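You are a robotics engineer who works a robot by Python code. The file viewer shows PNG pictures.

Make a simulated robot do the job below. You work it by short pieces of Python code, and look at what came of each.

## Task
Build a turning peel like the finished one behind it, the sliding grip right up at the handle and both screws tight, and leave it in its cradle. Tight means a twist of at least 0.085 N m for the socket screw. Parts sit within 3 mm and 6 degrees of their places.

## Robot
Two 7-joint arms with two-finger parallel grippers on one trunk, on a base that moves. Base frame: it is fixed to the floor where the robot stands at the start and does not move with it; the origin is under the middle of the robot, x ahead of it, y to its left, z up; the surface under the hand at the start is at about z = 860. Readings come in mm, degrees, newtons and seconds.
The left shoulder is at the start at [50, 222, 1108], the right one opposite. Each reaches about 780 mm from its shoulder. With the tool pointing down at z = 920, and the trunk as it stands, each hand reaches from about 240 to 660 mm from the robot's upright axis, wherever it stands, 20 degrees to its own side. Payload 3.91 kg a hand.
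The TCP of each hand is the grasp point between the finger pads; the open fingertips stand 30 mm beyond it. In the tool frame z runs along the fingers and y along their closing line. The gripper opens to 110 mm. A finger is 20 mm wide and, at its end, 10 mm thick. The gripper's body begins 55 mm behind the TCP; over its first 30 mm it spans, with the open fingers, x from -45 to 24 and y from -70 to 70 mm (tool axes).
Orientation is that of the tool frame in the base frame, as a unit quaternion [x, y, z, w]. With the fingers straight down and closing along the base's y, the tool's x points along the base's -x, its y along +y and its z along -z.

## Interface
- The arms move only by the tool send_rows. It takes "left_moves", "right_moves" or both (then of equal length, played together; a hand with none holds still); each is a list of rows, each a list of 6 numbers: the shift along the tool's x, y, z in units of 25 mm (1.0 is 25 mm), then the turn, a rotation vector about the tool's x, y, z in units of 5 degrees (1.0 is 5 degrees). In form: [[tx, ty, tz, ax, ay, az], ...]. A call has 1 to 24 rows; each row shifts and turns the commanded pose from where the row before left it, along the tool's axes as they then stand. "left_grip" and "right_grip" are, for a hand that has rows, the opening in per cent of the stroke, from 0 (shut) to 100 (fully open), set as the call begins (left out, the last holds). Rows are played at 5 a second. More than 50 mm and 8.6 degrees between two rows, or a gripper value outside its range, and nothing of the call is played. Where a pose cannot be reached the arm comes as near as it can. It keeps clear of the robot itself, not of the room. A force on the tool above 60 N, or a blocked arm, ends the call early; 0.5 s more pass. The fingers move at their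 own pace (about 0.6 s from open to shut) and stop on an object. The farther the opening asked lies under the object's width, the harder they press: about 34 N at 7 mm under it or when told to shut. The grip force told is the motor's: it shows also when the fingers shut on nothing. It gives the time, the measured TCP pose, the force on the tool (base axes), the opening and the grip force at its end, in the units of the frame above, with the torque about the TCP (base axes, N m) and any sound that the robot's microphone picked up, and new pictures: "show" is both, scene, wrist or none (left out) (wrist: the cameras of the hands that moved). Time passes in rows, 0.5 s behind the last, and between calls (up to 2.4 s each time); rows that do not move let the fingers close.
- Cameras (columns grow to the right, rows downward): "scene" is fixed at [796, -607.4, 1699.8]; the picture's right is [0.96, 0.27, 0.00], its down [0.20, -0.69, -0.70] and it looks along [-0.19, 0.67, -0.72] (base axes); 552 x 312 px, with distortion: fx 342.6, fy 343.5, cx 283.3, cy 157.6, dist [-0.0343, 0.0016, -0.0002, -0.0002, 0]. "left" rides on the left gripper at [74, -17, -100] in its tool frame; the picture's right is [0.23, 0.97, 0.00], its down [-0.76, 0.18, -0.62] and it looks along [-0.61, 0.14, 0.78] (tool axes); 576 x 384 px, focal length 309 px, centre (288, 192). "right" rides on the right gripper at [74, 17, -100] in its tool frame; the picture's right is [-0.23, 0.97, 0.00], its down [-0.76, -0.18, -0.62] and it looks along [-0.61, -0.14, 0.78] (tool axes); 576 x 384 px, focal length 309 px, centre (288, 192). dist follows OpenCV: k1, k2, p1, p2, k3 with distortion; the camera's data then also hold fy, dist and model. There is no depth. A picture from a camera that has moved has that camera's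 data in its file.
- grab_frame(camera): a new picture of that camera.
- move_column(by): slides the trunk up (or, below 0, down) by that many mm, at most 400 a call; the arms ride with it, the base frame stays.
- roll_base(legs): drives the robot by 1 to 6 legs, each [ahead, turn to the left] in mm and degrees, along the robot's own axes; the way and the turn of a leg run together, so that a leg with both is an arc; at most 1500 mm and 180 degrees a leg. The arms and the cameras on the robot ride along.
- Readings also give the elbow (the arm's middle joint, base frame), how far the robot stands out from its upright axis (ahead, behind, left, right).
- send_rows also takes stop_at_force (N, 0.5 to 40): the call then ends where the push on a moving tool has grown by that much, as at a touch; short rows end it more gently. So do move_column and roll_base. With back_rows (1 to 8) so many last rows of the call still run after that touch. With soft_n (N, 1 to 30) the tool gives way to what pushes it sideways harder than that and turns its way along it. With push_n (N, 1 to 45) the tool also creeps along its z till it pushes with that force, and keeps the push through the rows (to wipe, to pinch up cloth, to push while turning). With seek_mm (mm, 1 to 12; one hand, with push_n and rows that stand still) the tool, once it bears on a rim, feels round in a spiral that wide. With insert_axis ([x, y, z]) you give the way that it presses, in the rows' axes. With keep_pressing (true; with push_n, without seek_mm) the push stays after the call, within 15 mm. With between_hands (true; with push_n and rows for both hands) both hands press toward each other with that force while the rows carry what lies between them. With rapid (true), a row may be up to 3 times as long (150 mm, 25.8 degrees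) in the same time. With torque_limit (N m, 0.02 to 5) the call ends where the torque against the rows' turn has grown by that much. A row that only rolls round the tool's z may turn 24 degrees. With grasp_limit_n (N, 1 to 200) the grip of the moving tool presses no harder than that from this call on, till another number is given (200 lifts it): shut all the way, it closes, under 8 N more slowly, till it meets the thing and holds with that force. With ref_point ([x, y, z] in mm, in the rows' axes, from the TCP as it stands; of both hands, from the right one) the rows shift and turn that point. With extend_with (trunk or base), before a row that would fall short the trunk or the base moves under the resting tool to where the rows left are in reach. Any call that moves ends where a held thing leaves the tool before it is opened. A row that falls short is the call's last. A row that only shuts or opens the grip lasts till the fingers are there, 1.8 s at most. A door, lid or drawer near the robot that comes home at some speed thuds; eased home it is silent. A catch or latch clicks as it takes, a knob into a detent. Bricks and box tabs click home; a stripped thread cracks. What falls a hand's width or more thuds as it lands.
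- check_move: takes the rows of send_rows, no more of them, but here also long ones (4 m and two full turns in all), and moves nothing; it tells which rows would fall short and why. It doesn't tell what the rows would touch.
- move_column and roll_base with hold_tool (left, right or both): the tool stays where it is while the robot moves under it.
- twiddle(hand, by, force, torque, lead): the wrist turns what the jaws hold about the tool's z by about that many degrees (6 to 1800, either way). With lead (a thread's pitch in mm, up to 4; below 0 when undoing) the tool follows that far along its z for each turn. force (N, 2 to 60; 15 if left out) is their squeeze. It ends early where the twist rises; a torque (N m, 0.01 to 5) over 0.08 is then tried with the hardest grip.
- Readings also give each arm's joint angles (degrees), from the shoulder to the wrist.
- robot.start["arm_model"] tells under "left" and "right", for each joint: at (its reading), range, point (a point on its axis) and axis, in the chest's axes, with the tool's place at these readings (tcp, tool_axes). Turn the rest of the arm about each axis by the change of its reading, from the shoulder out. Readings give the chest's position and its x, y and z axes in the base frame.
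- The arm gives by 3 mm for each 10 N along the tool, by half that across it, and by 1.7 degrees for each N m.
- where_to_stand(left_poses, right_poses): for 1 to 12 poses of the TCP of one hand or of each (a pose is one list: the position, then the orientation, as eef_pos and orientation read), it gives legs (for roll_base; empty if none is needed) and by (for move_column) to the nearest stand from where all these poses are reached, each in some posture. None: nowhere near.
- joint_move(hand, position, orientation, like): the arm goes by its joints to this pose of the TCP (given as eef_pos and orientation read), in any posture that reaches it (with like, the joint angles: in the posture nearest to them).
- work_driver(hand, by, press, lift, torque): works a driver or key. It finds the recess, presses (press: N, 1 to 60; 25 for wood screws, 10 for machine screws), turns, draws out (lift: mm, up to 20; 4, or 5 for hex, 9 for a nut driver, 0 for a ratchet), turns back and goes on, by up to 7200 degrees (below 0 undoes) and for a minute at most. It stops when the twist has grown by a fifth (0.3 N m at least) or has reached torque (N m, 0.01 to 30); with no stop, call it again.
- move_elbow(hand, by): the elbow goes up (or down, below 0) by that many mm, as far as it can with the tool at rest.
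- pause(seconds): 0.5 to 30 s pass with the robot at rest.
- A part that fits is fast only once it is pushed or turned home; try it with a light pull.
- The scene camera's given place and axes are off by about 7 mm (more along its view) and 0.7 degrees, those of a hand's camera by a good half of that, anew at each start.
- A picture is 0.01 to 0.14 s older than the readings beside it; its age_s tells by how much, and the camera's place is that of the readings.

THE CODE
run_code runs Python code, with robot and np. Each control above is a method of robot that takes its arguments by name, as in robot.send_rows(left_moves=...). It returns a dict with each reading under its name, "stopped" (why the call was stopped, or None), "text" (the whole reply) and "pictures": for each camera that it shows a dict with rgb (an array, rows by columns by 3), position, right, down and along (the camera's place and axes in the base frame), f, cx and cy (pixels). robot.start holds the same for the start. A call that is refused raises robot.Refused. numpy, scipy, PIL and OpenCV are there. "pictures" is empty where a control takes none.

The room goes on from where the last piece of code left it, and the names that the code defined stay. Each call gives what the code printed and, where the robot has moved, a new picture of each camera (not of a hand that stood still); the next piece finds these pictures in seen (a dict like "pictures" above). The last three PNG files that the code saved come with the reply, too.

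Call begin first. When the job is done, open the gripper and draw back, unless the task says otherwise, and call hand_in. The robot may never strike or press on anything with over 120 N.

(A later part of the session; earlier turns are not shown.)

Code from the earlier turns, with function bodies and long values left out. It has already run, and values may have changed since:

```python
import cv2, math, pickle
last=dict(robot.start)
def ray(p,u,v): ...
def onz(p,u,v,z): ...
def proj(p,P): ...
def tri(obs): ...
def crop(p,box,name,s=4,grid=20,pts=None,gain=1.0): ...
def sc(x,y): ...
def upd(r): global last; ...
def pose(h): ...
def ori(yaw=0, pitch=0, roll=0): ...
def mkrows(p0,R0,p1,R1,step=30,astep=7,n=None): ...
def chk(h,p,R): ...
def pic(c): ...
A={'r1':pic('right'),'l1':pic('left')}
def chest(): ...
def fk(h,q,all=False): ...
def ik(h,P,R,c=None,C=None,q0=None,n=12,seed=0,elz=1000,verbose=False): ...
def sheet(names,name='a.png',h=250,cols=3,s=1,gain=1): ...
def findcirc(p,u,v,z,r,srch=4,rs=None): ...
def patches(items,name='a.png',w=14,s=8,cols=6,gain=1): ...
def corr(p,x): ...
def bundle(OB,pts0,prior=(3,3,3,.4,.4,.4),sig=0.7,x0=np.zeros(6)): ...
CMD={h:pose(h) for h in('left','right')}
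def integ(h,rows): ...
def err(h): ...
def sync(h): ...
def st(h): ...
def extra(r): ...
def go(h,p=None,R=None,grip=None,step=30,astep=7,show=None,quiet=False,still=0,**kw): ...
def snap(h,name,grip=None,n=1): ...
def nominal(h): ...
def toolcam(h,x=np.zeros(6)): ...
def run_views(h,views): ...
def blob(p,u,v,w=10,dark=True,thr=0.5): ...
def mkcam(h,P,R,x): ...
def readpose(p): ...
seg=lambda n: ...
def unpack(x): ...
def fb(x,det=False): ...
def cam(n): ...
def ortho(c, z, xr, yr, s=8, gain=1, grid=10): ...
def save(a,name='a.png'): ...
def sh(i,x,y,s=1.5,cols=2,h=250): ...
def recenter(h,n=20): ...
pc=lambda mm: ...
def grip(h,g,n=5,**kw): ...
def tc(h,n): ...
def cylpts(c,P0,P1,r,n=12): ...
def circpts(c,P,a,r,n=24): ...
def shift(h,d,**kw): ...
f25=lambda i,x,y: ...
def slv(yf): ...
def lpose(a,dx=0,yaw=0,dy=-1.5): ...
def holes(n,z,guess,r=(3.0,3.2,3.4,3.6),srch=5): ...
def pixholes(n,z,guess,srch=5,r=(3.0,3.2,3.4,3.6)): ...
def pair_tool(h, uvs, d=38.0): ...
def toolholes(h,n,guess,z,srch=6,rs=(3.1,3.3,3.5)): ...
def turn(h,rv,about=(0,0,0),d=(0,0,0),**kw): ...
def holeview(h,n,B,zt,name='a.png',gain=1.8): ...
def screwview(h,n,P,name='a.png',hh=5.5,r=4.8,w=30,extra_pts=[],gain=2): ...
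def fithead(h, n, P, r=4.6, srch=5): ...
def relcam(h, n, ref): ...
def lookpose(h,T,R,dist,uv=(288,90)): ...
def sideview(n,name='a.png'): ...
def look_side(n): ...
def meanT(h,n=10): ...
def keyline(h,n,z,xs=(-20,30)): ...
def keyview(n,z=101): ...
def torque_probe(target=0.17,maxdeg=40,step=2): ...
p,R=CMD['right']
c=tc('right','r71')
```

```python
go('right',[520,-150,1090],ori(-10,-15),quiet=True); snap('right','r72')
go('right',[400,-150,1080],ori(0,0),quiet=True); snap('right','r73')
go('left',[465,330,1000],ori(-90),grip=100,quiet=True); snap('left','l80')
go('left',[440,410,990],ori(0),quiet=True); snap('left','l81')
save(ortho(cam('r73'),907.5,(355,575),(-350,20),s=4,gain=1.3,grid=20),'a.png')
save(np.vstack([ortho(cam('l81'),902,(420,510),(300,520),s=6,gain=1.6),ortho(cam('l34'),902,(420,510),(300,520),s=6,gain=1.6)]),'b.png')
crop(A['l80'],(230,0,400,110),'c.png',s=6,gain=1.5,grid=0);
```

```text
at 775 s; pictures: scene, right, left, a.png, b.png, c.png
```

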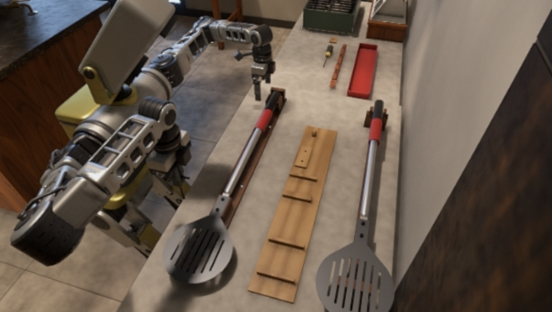

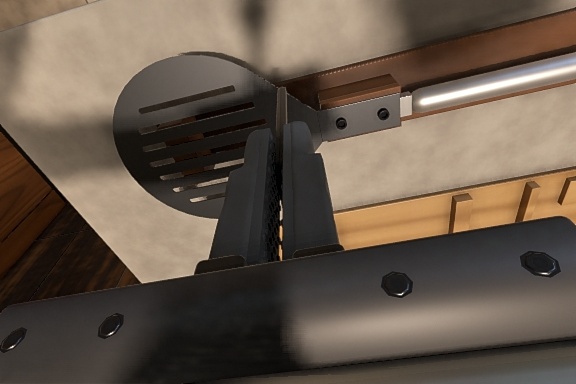

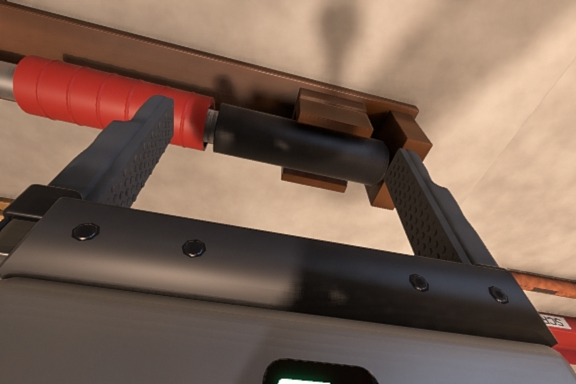

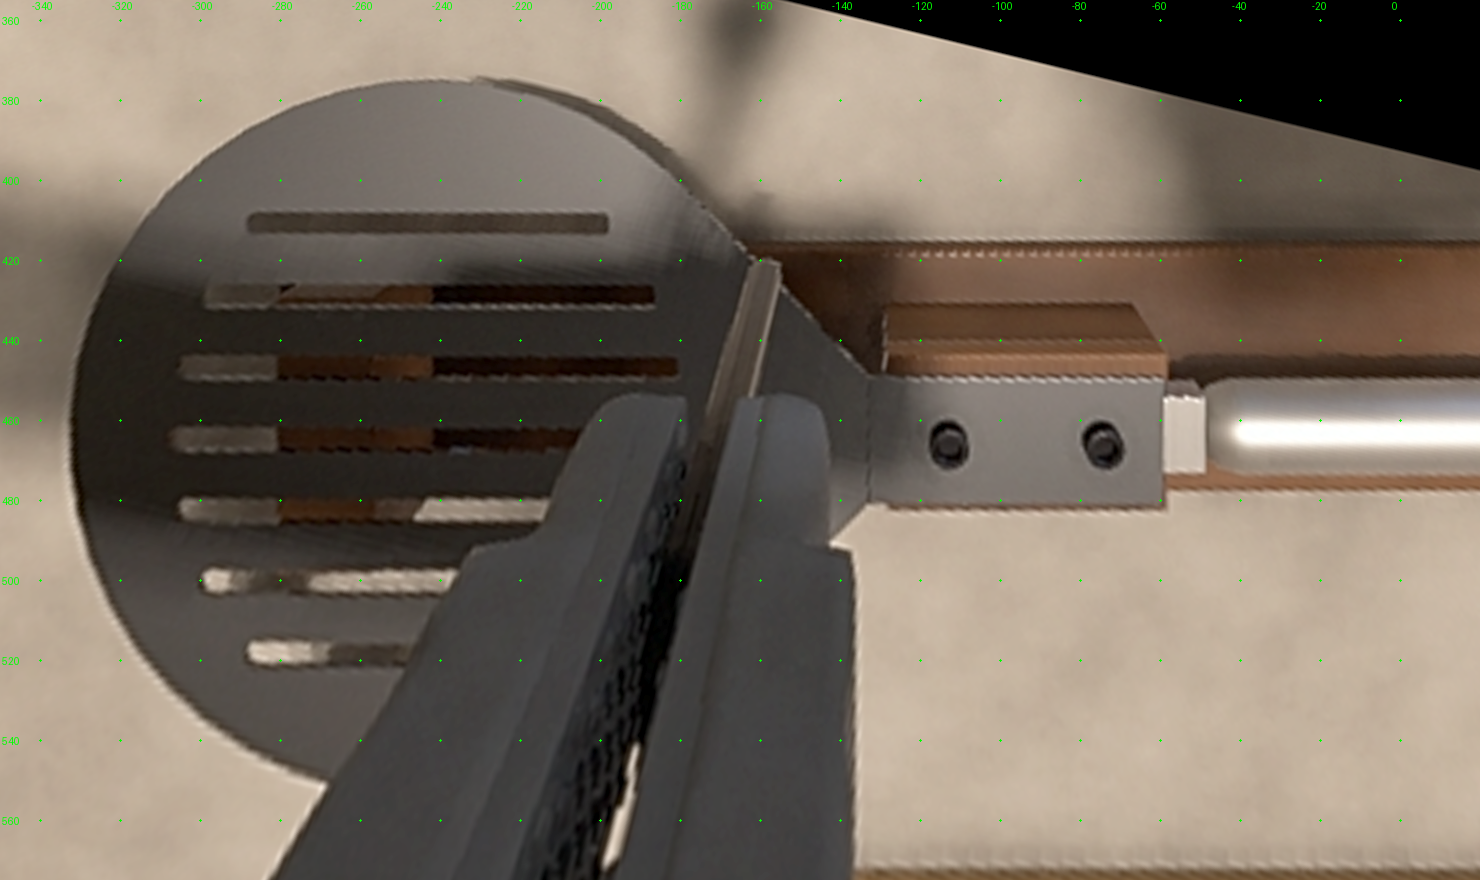

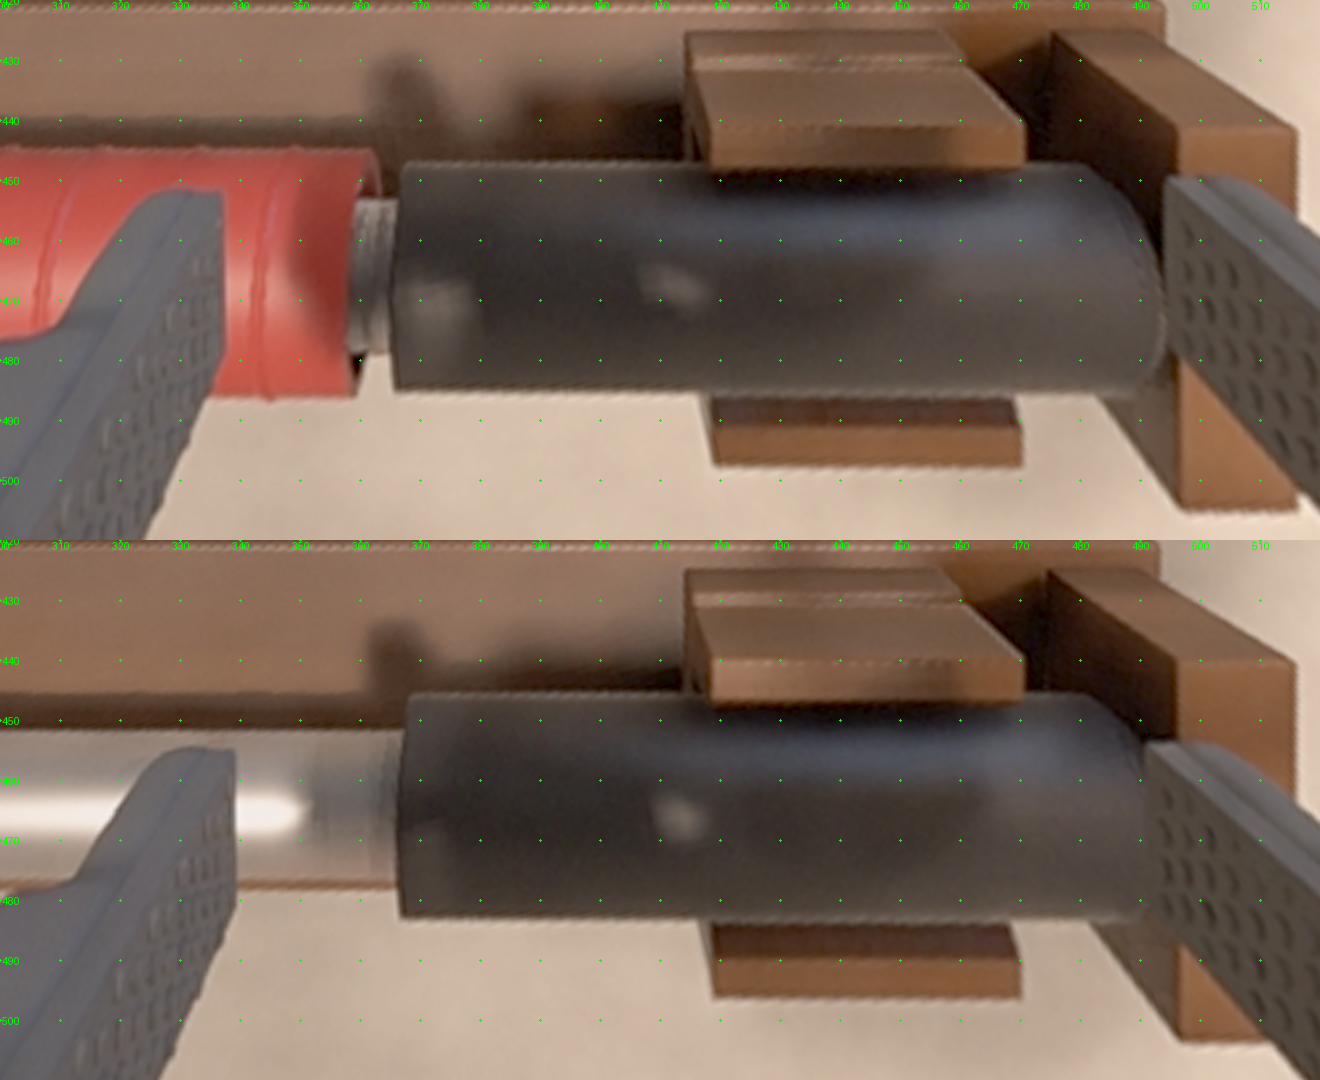

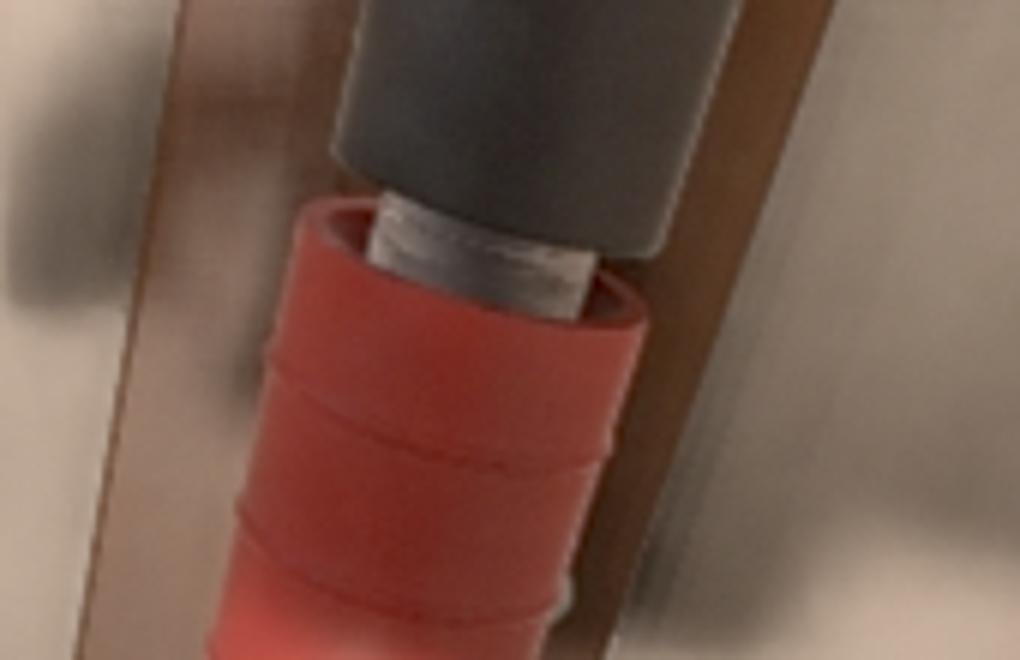

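```python
go('left',[465.5,130,1000],ori(-90),grip=pc(46),quiet=True)
go('left',[465.5,130,923],step=12,stop_at_force=5); snap('left','l82',n=2)
c=tc('left','l82')
crop(A['l82'],(200,0,400,240),'a.png',s=4,gain=1.3,pts=cylpts(c,[60,0,21],[-50,0,21],11));
```

```text
t=781.3 left p=[461.3 127.8 923.9] cmd=[465.5 130.  923. ] e=[-4.2 -2.2  0.9] a=[-0.3  0.2  0.5] F=[-0.6, 0.4, -0.1] T=[0.0, 0.01, -0.04] w=45.7 gf=0.1 stop=None
at 782 s; pictures: scene, left, a.png
```

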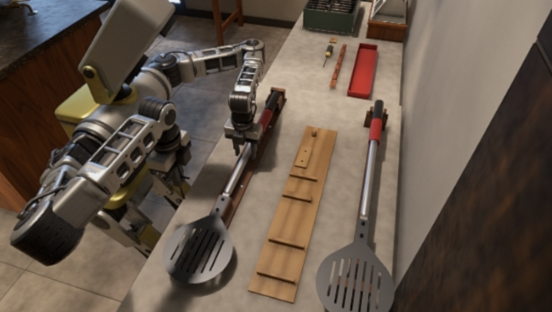

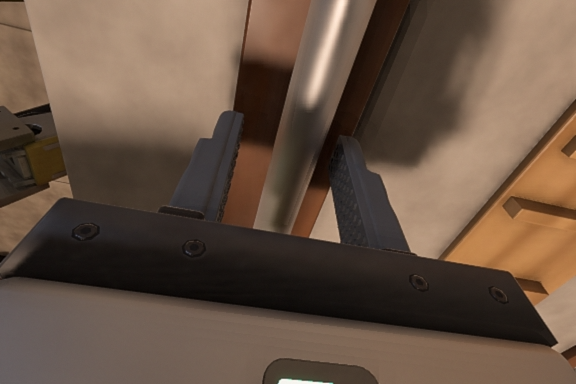

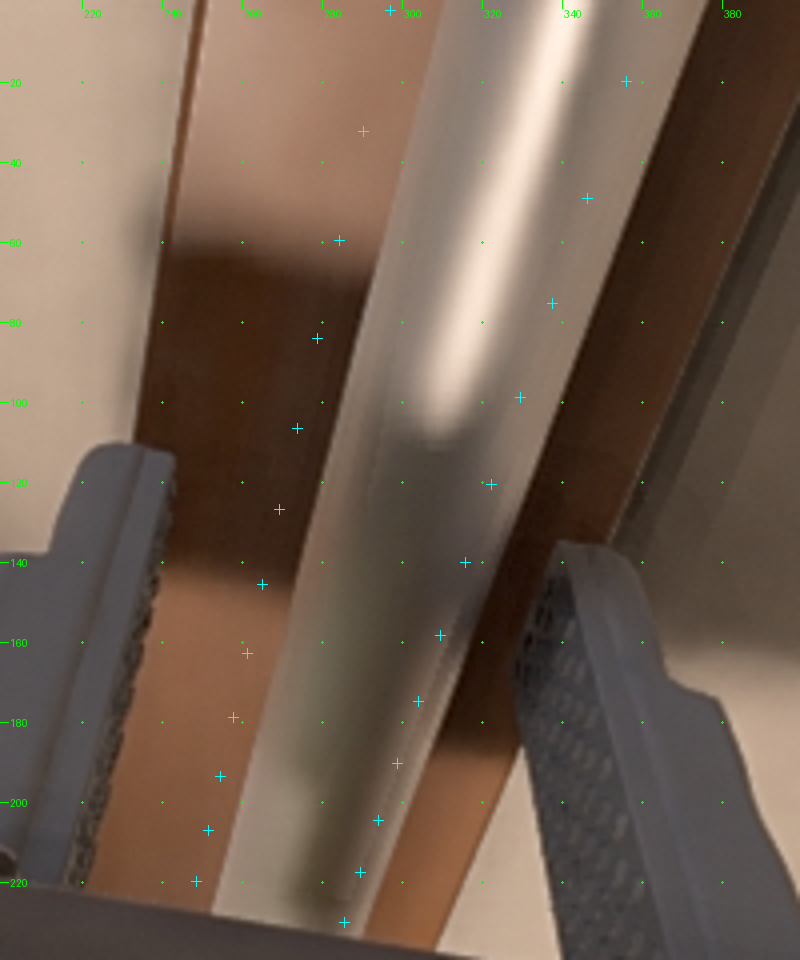

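```python
turn('left',[0,0,.4],d=(0,3.6,0),still=2); snap('left','l83',n=1)
c=tc('left','l83')
crop(A['l83'],(200,0,400,240),'a.png',s=4,gain=1.3,pts=cylpts(c,[60,0,21],[-50,0,21],11));
```

```text
t=782.4 left p=[464.1 128.4 924. ] cmd=[469.1 130.  923. ] e=[-5.  -1.6  1. ] a=[-0.3  0.2  0.4] F=[0.2, 1.1, 0.5] T=[0.0, 0.06, -0.03] w=45.7 gf=0.0 stop=None
   left_mean force [0.08, -0.35, 0.02]
   right_mean force [0.04, -0.33, 0.09]
at 783 s; pictures: scene, a.png
```

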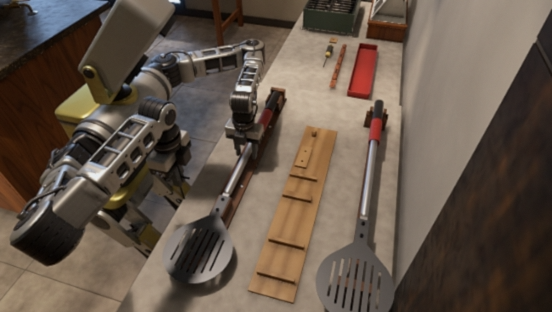

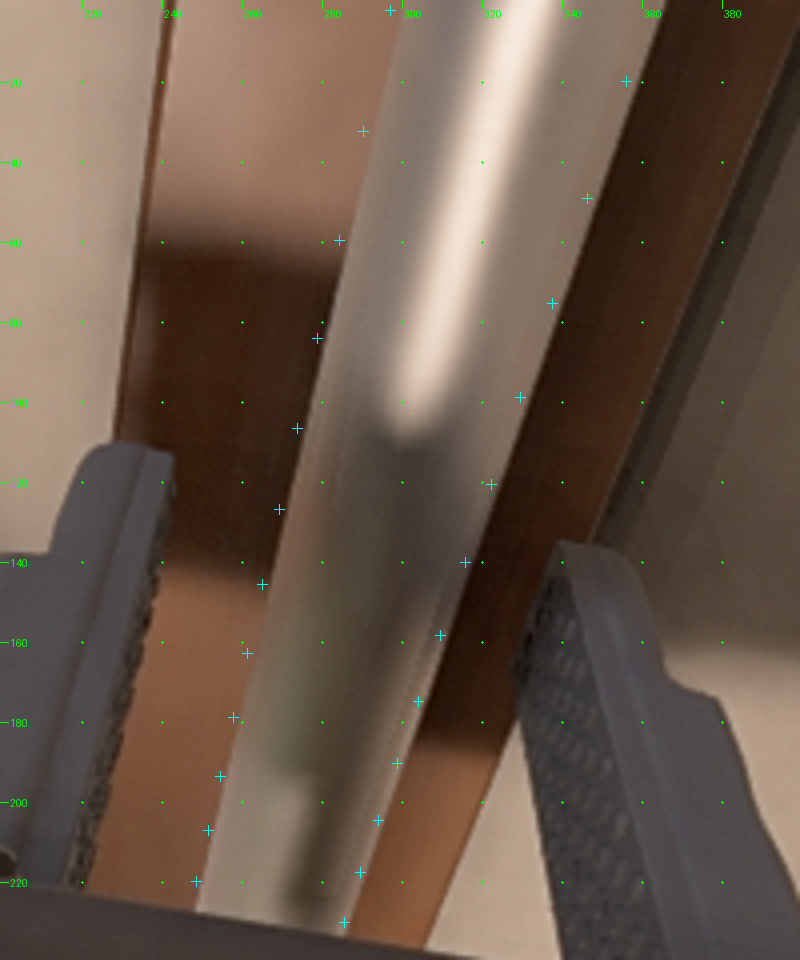

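```python
shift('left',[0,0.6,0],quiet=True)
grip('left',pc(28),n=3); grip('left',0,n=5)
shift('left',[0,0,1.2],step=.4,still=3)
go('right',[464.5,-112,1040],ori(-10),quiet=True)
go('right',[464.5,-112,1016],ori(-10),step=4); snap('right','r74',n=2)
c=tc('right','r74')
crop(A['r74'],(255,55,350,120),'a.png',s=14,gain=1.8,grid=10,pts=circpts(c,[0.8,-.2,102],[0,0,1],4.6,12));
```

```text
t=784.2 left p=[464.6 129.2 923. ] cmd=[469.7 130.  923. ] e=[-5.1 -0.8 -0. ] a=[-0.2  0.1  0.4] F=[0.2, -0.3, 0.1] T=[0.03, -0.01, 0.01] w=27.8 gf=0.0 stop=None
   left_mean force [-0.11, -0.16, 0.07]
   right_mean force [0.21, 0.09, -0.28]
t=785.6 left p=[464.7 129.2 923. ] cmd=[469.7 130.  923. ] e=[-5.  -0.8 -0. ] a=[-0.2  0.1  0.4] F=[1.1, 0.3, 0.2] T=[0.02, -0.04, 0.04] w=21.1 gf=34.0 stop=None
   left_mean force [0.2, -0.04, -0.11]
   right_mean force [-0.02, -0.11, -0.29]
t=787.1 left p=[464.7 129.2 923. ] cmd=[469.7 130.  921.8] e=[-5.  -0.8  1.2] a=[-0.2  0.1  0.4] F=[-0.7, -0.8, 2.8] T=[0.0, 0.01, -0.01] w=21.1 gf=33.7 stop=None
   left_mean force [0.2, 0.81, 2.37]
   right_mean force [0.32, 0.29, -0.16]
t=789.9 right p=[ 464.3 -113.  1017.4] cmd=[ 464.5 -112.  1016. ] e=[-0.2 -1.   1.4] a=[ 0.1  0.1 -0.1] F=[-0.2, 0.0, -0.9] T=[0.02, 0.02, 0.01] w=4.4 gf=34.2 stop=None
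at 790 s; pictures: scene, right, left, a.png
```

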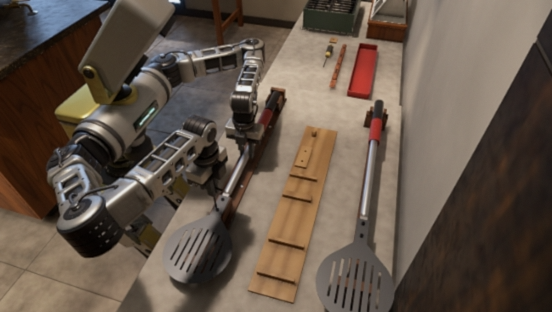

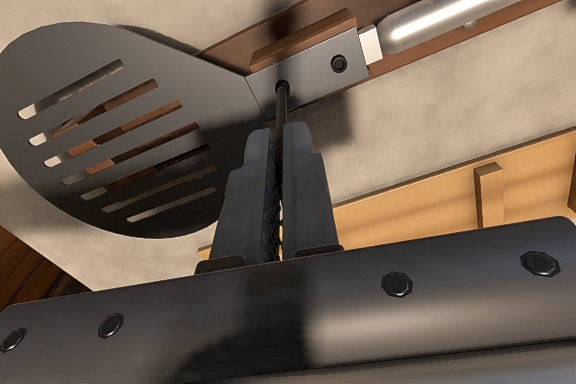

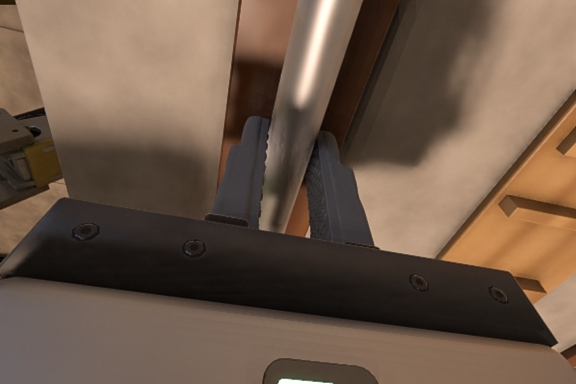

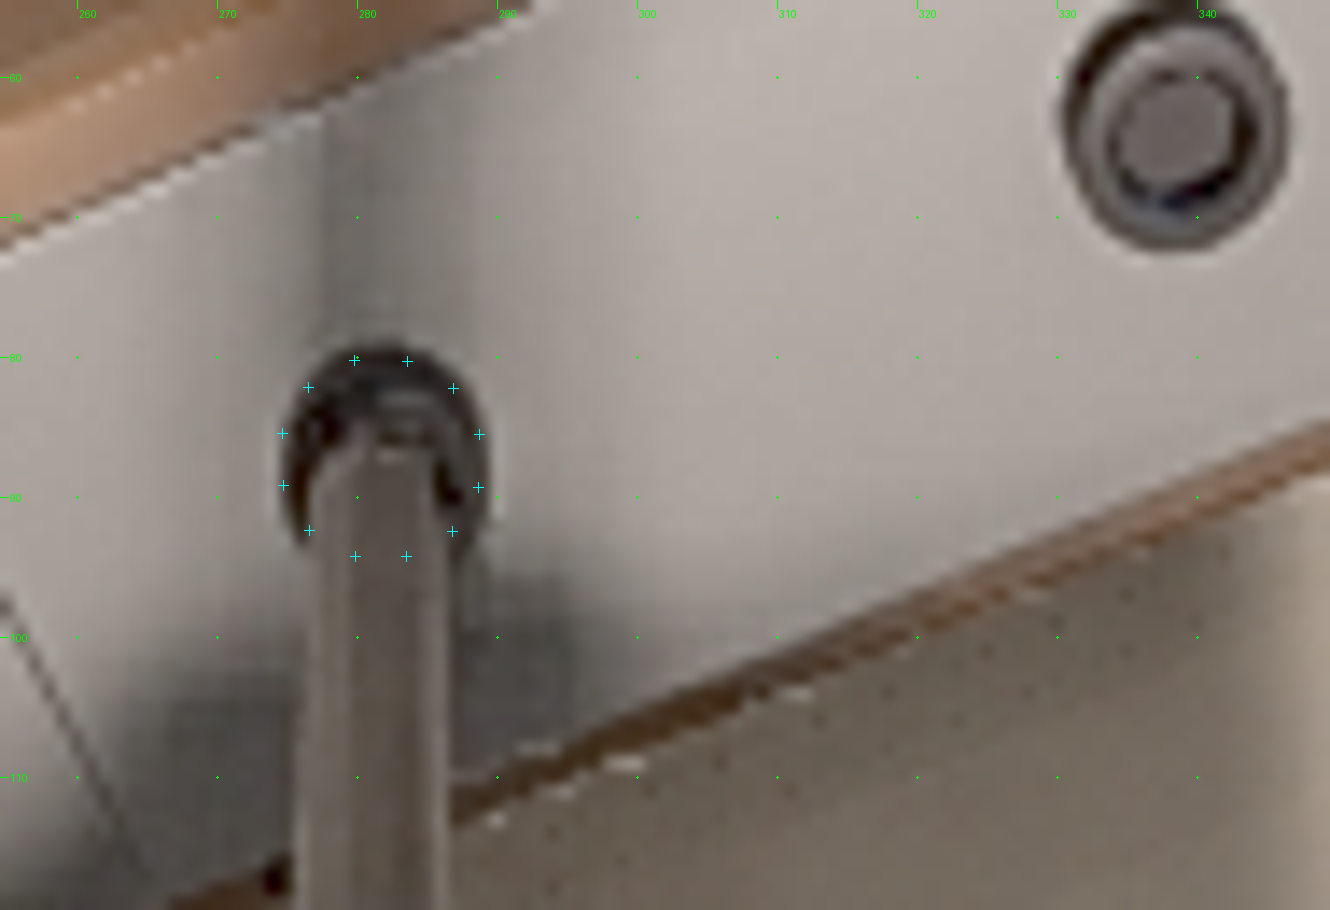

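```python
shift('right',[-0.6,0,2],still=1,quiet=True)
r=upd(robot.work_driver(hand='right',by=720,press=10,lift=5,torque=0.2)); sync('right'); st('right'); extra(r); st('left')
print(r['text'][-120:])
snap('right','r75'); save(keyview('r75',93))
```

```text
t=808.8 right p=[ 463.2 -112.6 1005.5] cmd=[ 463.2 -112.6 1005.5] e=[0. 0. 0.] a=[0. 0. 0.] F=[-0.4, 0.3, -0.5] T=[-0.02, -0.06, -0.02] w=4.5 gf=34.0 stop=the twist has grown
   turned 5.0
t=808.8 left p=[464.5 129.2 923. ] cmd=[469.7 130.  921.8] e=[-5.2 -0.8  1.2] a=[-0.2  0.1  0.2] F=[-0.2, -0.3, 3.8] T=[-0.02, -0.01, -0.03] w=21.1 gf=33.4 stop=the twist has grown
 axes: [[1.0, 0.0016, 0.0002], [-0.0016, 1.0, 0.0001], [-0.0002, -0.0001, 1.0]]
turned: 5.0
stopped: the twist has grown
at 809 s; pictures: scene, right, a.png
```

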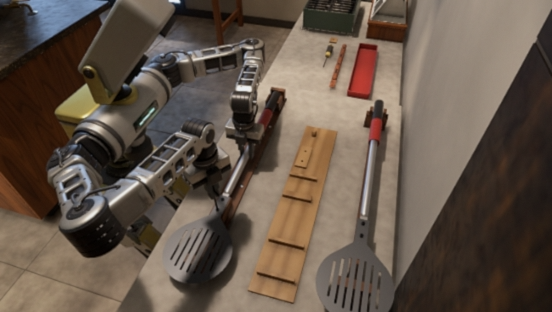

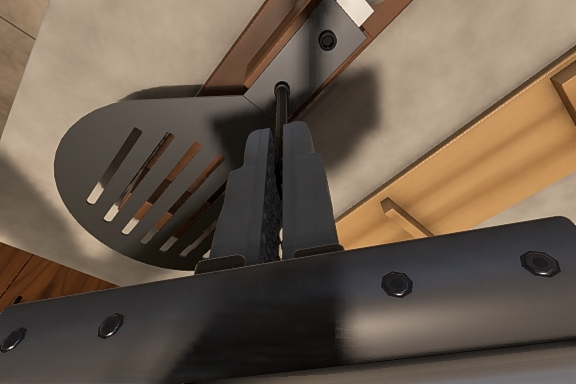

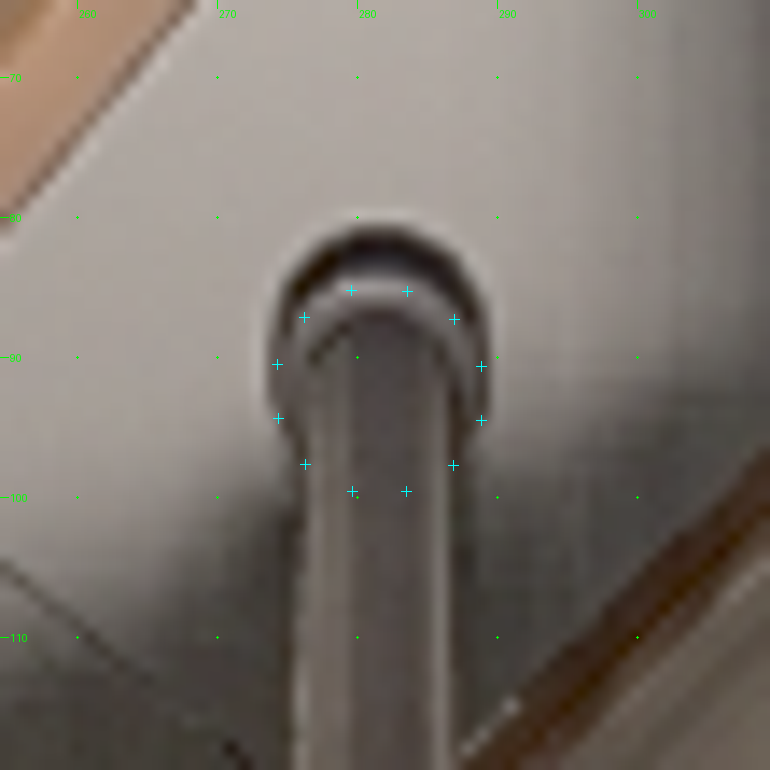

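```python
print(meanT('right',6))
shift('right',[0,0,1.5],step=.5,still=2)
a=torque_probe(target=0.18,maxdeg=30)
```

```text
([-0.015, 0.0, -0.012], [0.3, 0.2, -0.1], 33.8)
t=812.1 right p=[ 463.1 -112.5 1005.5] cmd=[ 463.2 -112.6 1004. ] e=[-0.1  0.1  1.5] a=[ 0.1 -0.1  0. ] F=[-0.7, -0.7, 5.7] T=[-0.04, 0.03, 0.05] w=4.4 gf=34.0 stop=None
   left_mean force [0.45, 0.28, 3.1]
   right_mean force [0.51, -0.65, 4.54]
2 [-0.038, 0.024, 0.04] [-0.1, -0.4, 5.0] 4.4
4 [-0.024, 0.062, 0.148] [0.2, -0.3, 4.6] 4.5
6 [-0.024, 0.076, 0.174] [0.8, -0.2, 4.8] 4.5
8 [-0.094, 0.018, 0.172] [1.4, -0.9, 3.0] 4.5
10 [-0.12, -0.07, 0.186] [2.1, -1.6, 5.2] 4.5
at 824 s; pictures: scene, right
```

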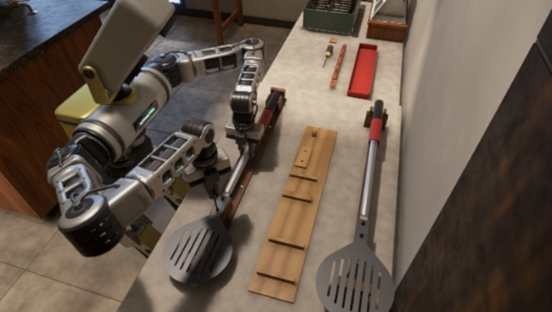

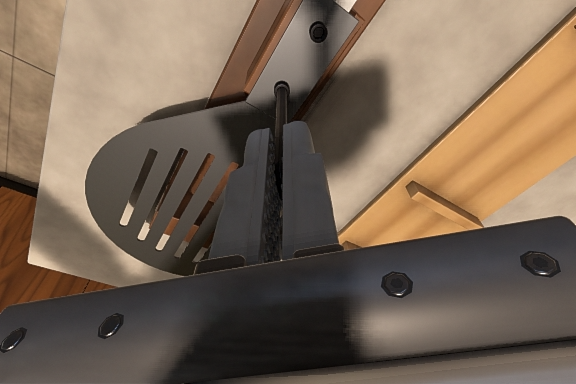

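```python
def unload():
    for i in range(8):
        T,F,g=meanT('right',6); print('unload',T,F)
        ok=True
        if T[2]>0.02: turn('right',[0,0,-min(1.2,max(.4,T[2]*8))],quiet=True); ok=False
        if abs(F[0])>.8 or abs(F[1])>.8:
            go('right',CMD['right'][0]+np.clip([F[0]*.2,F[1]*.2,0],-.5,.5),quiet=True); ok=False
        if ok: break
def drawout():
    for i in range(7):
        shift('right',[0,0,-1.2],step=.6,quiet=True); T,F,g=meanT('right',3); print('out',i,T,F,last['right_eef_pos'],last['left_force'])
        if F[2]<-2.5: print('stuck'); return False
    return True
unload(); ok=drawout()
snap('right','r76'); save(keyview('r76',99))
```

```text
unload [-0.123, -0.078, 0.135] [2.0, -1.7, 4.9]
unload [0.018, 0.015, 0.057] [0.1, 0.2, 2.3]
unload [0.065, 0.037, 0.03] [-0.4, 0.8, 4.9]
unload [0.102, 0.137, 0.042] [-1.4, 1.1, 2.8]
unload [-0.007, -0.108, 0.03] [1.3, 0.1, 4.8]
unload [-0.027, 0.025, 0.017] [-0.2, -0.3, 2.5]
out 0 [-0.013, -0.033, 0.0] [0.7, -0.1, -0.3] [461.4, -113.4, 1005.5] [-1.3, -0.3, 3.4]
out 1 [-0.007, 0.063, 0.02] [-1.3, 0.1, -2.3] [463.6, -113.8, 1004.8] [-0.4, -0.2, 3.3]
out 2 [-0.127, -0.023, 0.037] [0.6, -1.0, -2.2] [463.2, -112.2, 1006.7] [0.0, 1.8, 4.0]
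out 3 [-0.093, 0.143, 0.017] [-1.3, -1.0, -2.5] [463.9, -113.0, 1008.3] [-0.1, -0.1, 3.8]
out 4 [0.01, 0.013, 0.023] [-0.3, 0.3, -0.4] [464.2, -112.6, 1009.9] [-0.5, 0.1, 3.4]
out 5 [0.003, 0.007, 0.003] [-0.1, -0.1, -0.1] [463.8, -113.3, 1010.9] [0.7, 0.2, 2.8]
out 6 [0.013, 0.02, 0.003] [0.0, 0.5, 0.4] [463.8, -113.3, 1010.9] [0.4, 0.7, 3.3]
at 849 s; pictures: scene, right, a.png
```

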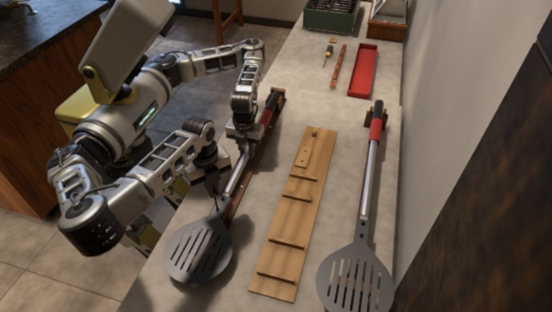

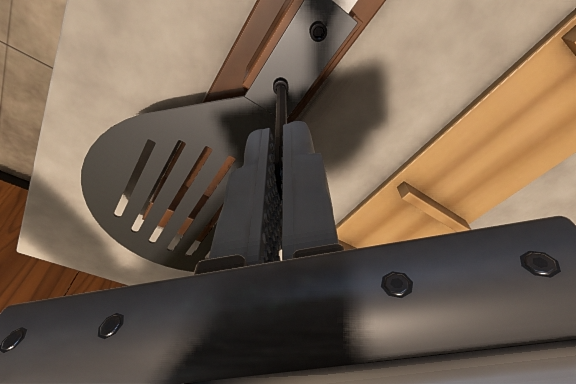

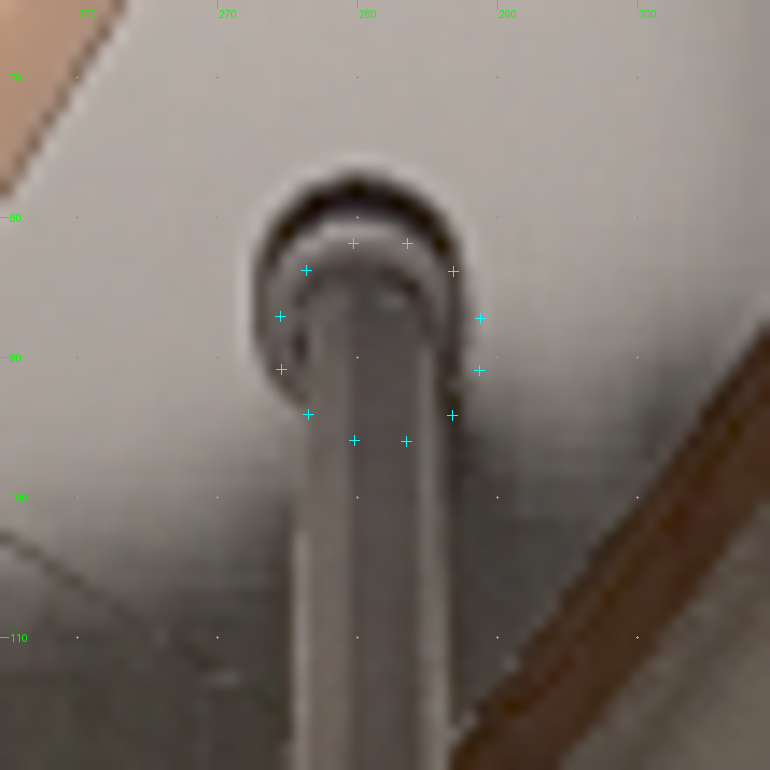

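```python
shift('right',[0,0,-8],step=3)
go('right',[464.3,-74.5,1020],ori(-10),quiet=True)
go('right',[464.3,-74.5,1015],ori(-10),step=3); snap('right','r77',n=2)
save(keyview('r77',102))
```

```text
t=849.7 right p=[ 463.5 -112.7 1019.3] cmd=[ 463.1 -112.4 1020.4] e=[ 0.4 -0.3 -1.1] a=[ 0.1  0.1 -0.4] F=[-0.2, 0.2, -1.6] T=[-0.02, 0.01, 0.01] w=4.4 gf=33.6 stop=None
t=851.9 right p=[ 465.2  -74.1 1013.2] cmd=[ 464.3  -74.5 1015. ] e=[ 0.9  0.4 -1.8] a=[ 0.1  0.2 -0.2] F=[-0.1, 0.0, 0.5] T=[0.0, -0.02, -0.04] w=4.4 gf=34.1 stop=None
at 852 s; pictures: scene, right, a.png
```

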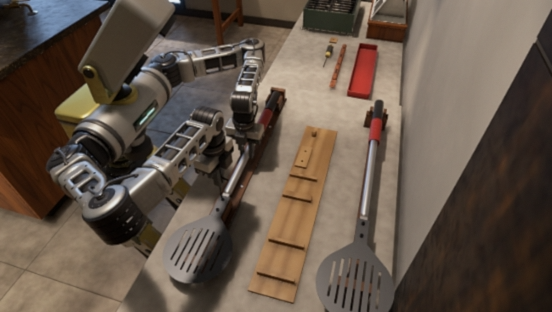

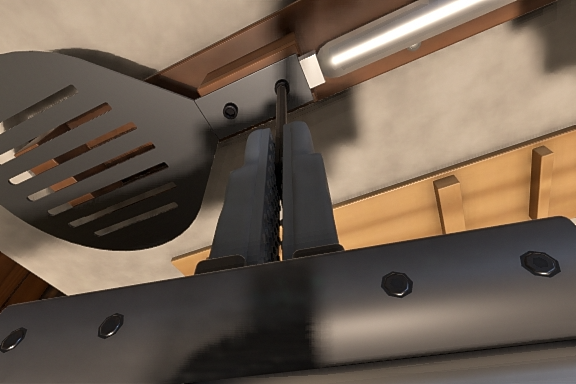

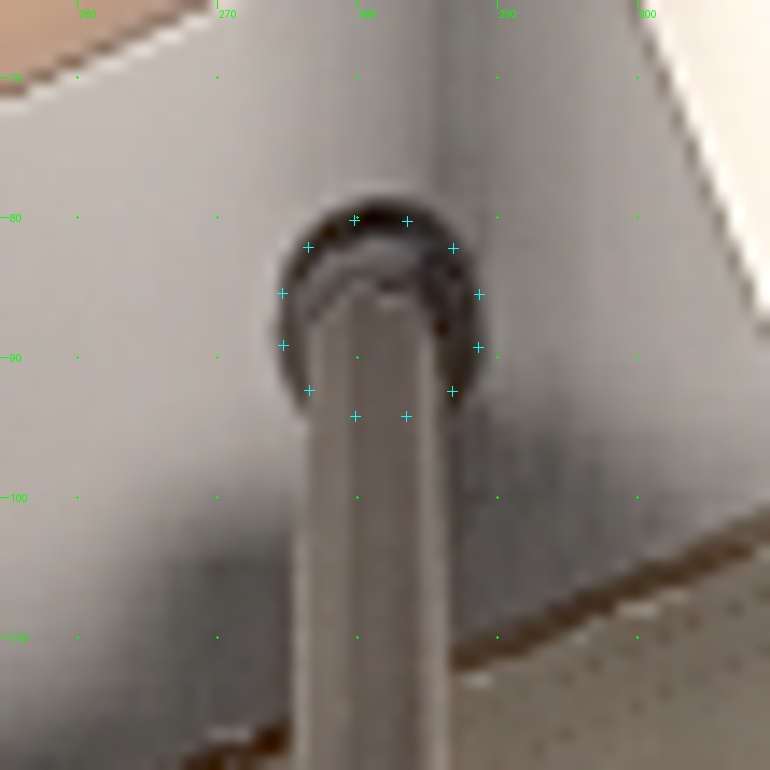

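```python
r=upd(robot.work_driver(hand='right',by=720,press=10,lift=5,torque=0.2)); sync('right'); st('right'); extra(r)
print(r['text'][-80:])
snap('right','r78'); save(keyview('r78',93))
print(meanT('right',6))
```

```text
t=915.2 right p=[ 462.   -75.6 1007.6] cmd=[ 462.   -75.6 1007.6] e=[0. 0. 0.] a=[0. 0. 0.] F=[0.7, 0.3, -0.4] T=[0.02, 0.0, -0.04] w=4.4 gf=34.1 stop=the bit has found no recess
   left_mean force [0.18, 0.22, 3.19]
   right_mean force [-0.04, -0.1, 3.7]
   turned 0.0
1.0, 0.0], [-0.0002, 0.0, 1.0]]
turned: 0.0
stopped: the bit has found no recess
([0.007, 0.012, -0.002], [-0.4, -0.5, -0.6], 34.1)
at 917 s; pictures: scene, right, a.png
```

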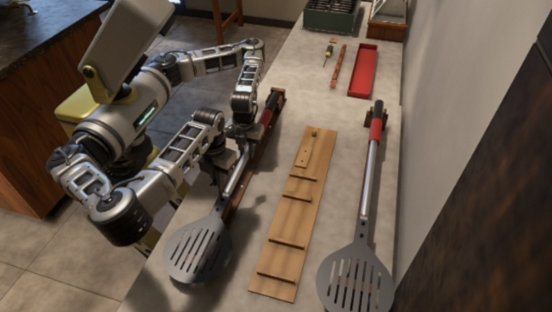

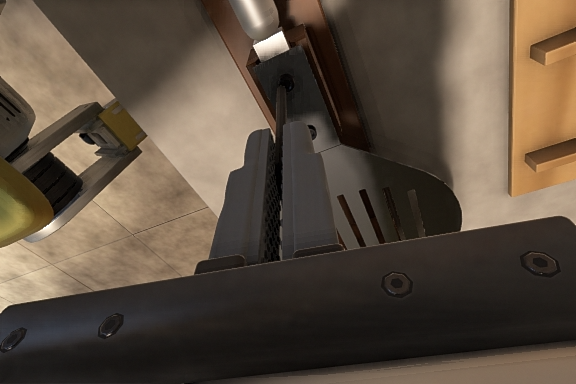

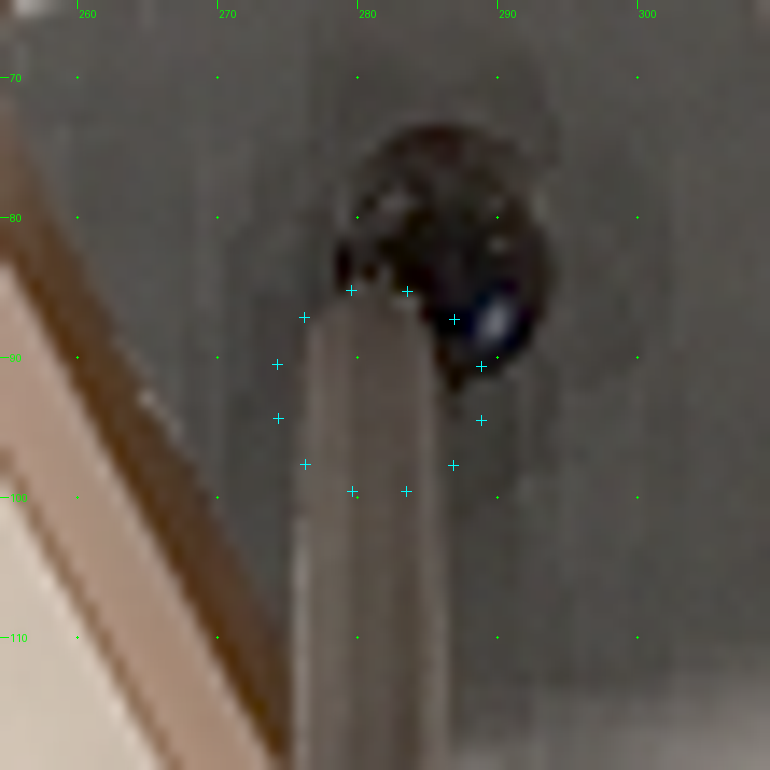

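```python
p,R=CMD['right']; print(R.apply([0,0,1]),R.apply([0,1,0]))
go('right',p+[0,0,10],R,step=3)
go('right',[464,-74.8,1016],ori(-97)); snap('right','r79',n=2)
go('right',[464,-74.8,1016],ori(-37)); snap('right','r80',n=2)
save(np.hstack([keyview('r79',103),keyview('r80',103)]))
```

```text
[-0.02 -0.03 -1.  ] [ 0.98 -0.19 -0.01]
t=918.4 right p=[ 461.9  -75.4 1019.1] cmd=[ 462.   -75.6 1017.6] e=[-0.1  0.2  1.5] a=[0. 0. 0.] F=[0.7, 0.3, 0.6] T=[0.0, -0.05, 0.02] w=4.4 gf=33.5 stop=None
t=919.1 right p=[ 464.7  -76.  1017.2] cmd=[ 464.   -74.8 1016. ] e=[ 0.7 -1.2  1.2] a=[ 0.3 -0.2  0.1] F=[-0.1, 0.3, 0.4] T=[0.03, 0.0, 0.04] w=4.4 gf=34.2 stop=None
t=921.7 right p=[ 464.1  -75.  1017.7] cmd=[ 464.   -74.8 1016. ] e=[ 0.1 -0.2  1.7] a=[0.3 0.  0. ] F=[0.6, -0.2, -0.3] T=[-0.03, -0.01, -0.02] w=4.4 gf=33.8 stop=None
at 922 s; pictures: scene, right, a.png
```

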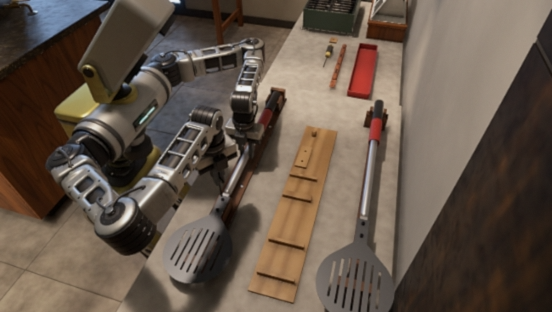

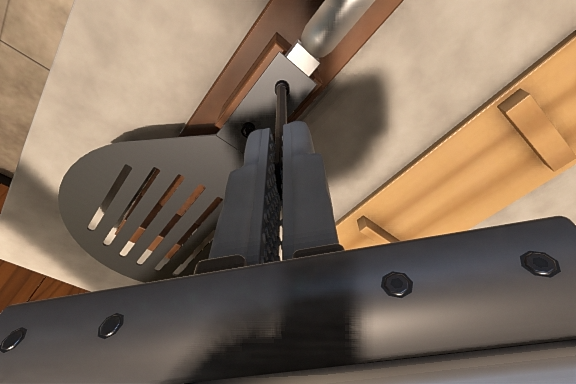

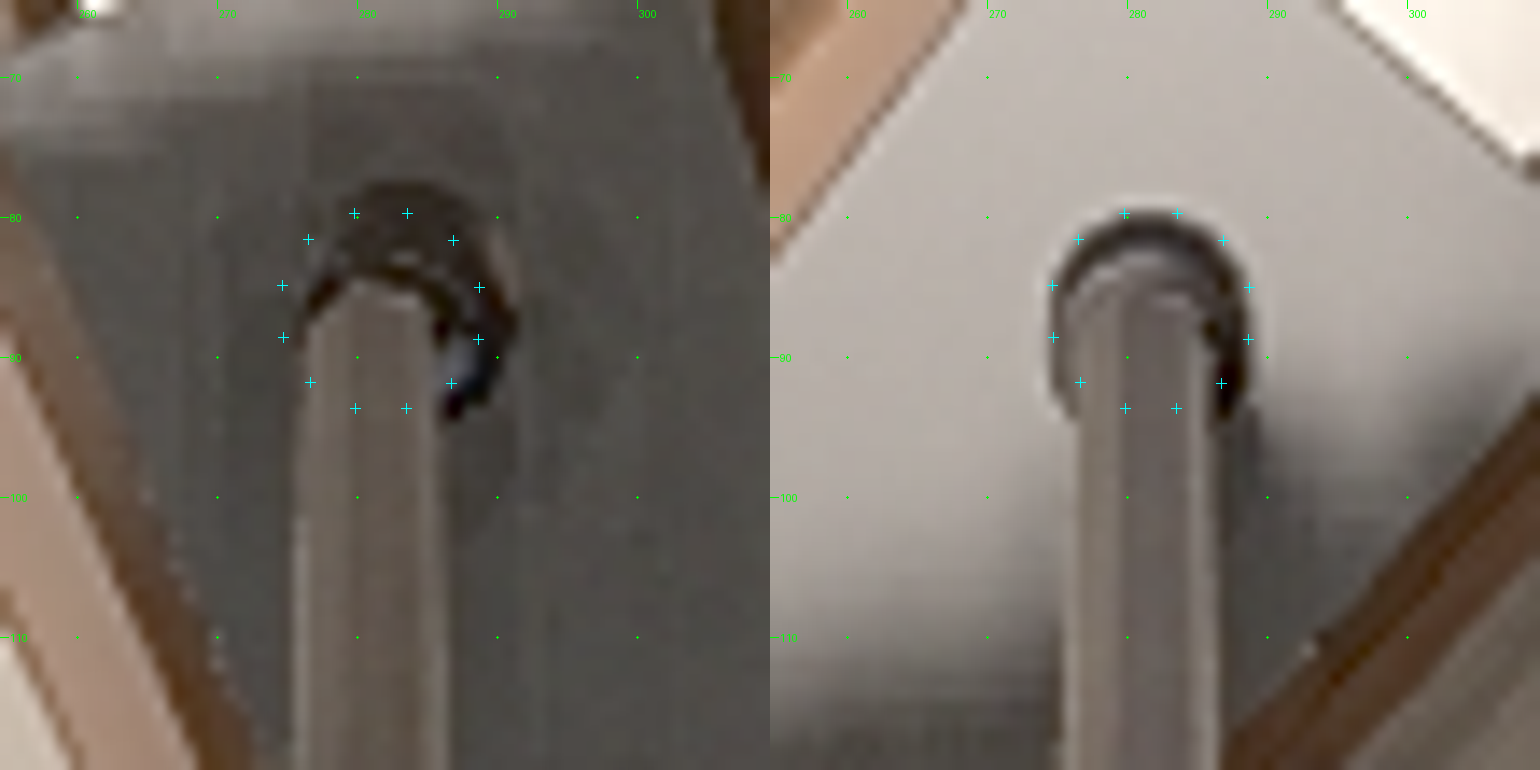

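```python
shift('right',[-2.4,0.2,5.5],step=1.5,still=2); snap('right','r81',n=1)
save(np.hstack([keyview('r81',98),keyview('r75',93)]))
```

```text
t=923.6 right p=[ 466.7  -78.3 1010.4] cmd=[ 466.   -76.1 1010.5] e=[ 0.7 -2.2 -0.1] a=[0.3 0.  0. ] F=[-0.4, -0.8, 0.3] T=[-0.02, 0.05, 0.0] w=4.4 gf=33.9 stop=None
   left_mean force [-0.08, 0.27, 3.27]
   right_mean force [-0.25, 0.36, -0.02]
at 924 s; pictures: scene, right, a.png
```

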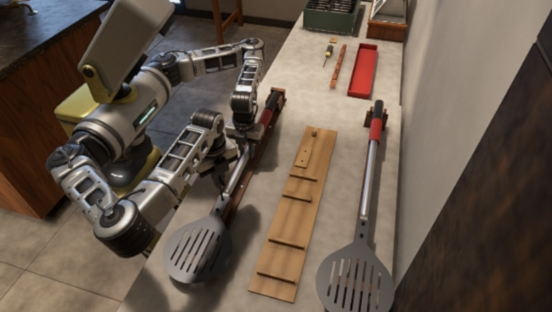

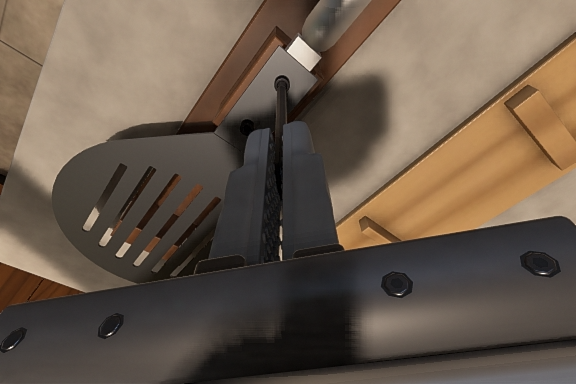

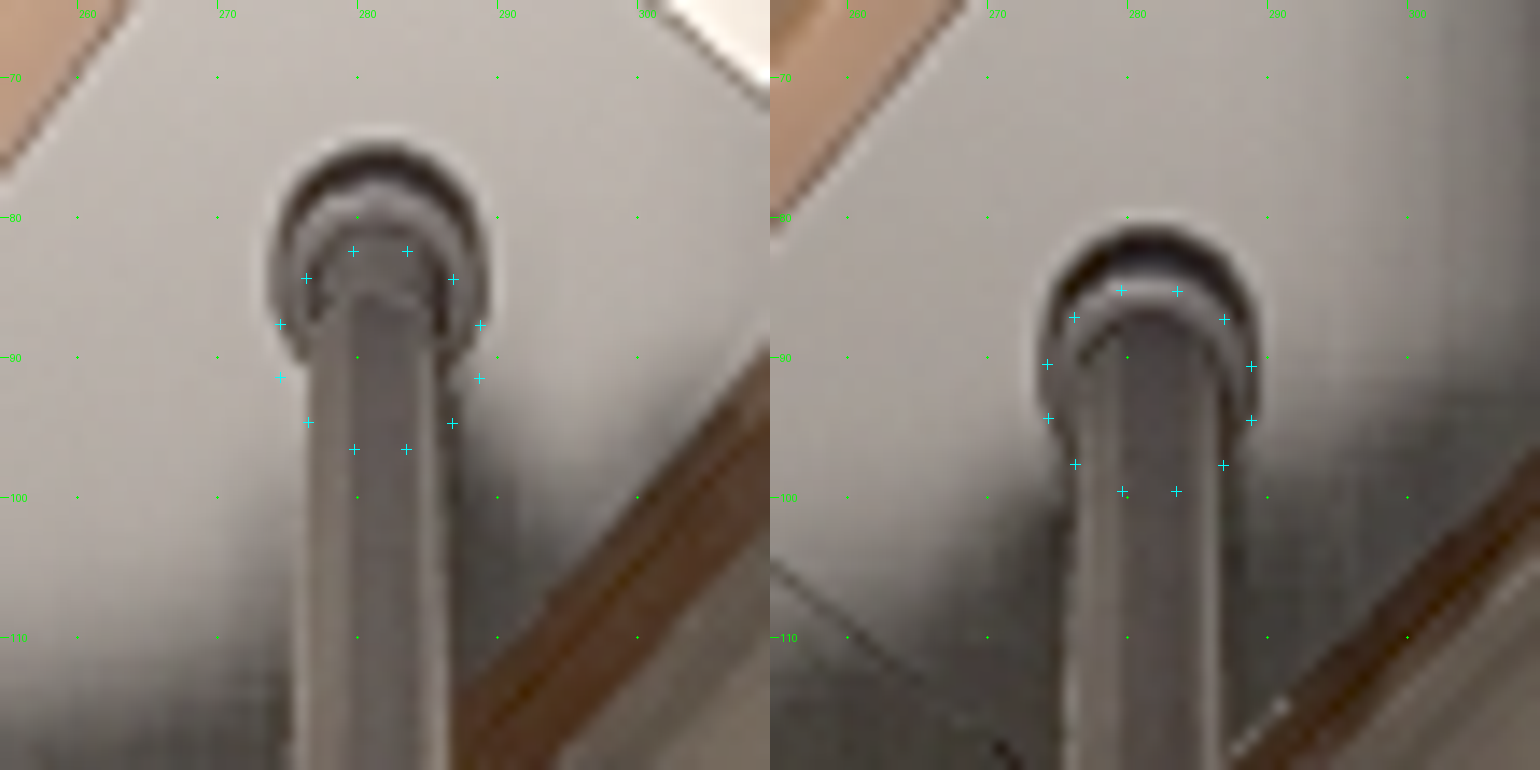

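```python
def headtop(n):
    # outer (camera-side) arc of the head's silhouette: returns u of the middle and v of the top edge
    g=A[n]['rgb'].astype(float).mean(2); a=cv2.resize(g[65:105,262:302],None,fx=8,fy=8,interpolation=cv2.INTER_CUBIC)
    bg=np.median(a[:16]); col=a[:,150:166].mean(1); thr=(bg+col[:200].min())/2
    v=np.argmax(col<thr); row=a[v+56]; idx=np.where(row<(np.median(row[:40])*0.85))[0]
    return 262+((idx.min()+idx.max())/2+.5)/8-.5, 65+(v+.5)/8-.5
print(headtop('r81'),headtop('r75'),headtop('r80'))
for i in range(3):
    u,v=headtop('r81' if i==0 else 'rk'); d=(77.6-v)/1.6
    if abs(d)<.35: break
    shift('right',[np.clip(d*.6,-1,1),0,0],still=2,quiet=True); snap('right','rk'); print(headtop('rk'))
save(keyview('rk',98))
```

```text
(np.float64(281.625), np.float64(74.9375)) (np.float64(287.5), np.float64(80.8125)) (np.float64(281.875), np.float64(79.6875))
(np.float64(281.0625), np.float64(76.6875))
(np.float64(282.8125), np.float64(77.5625))
at 926 s; pictures: scene, a.png
```

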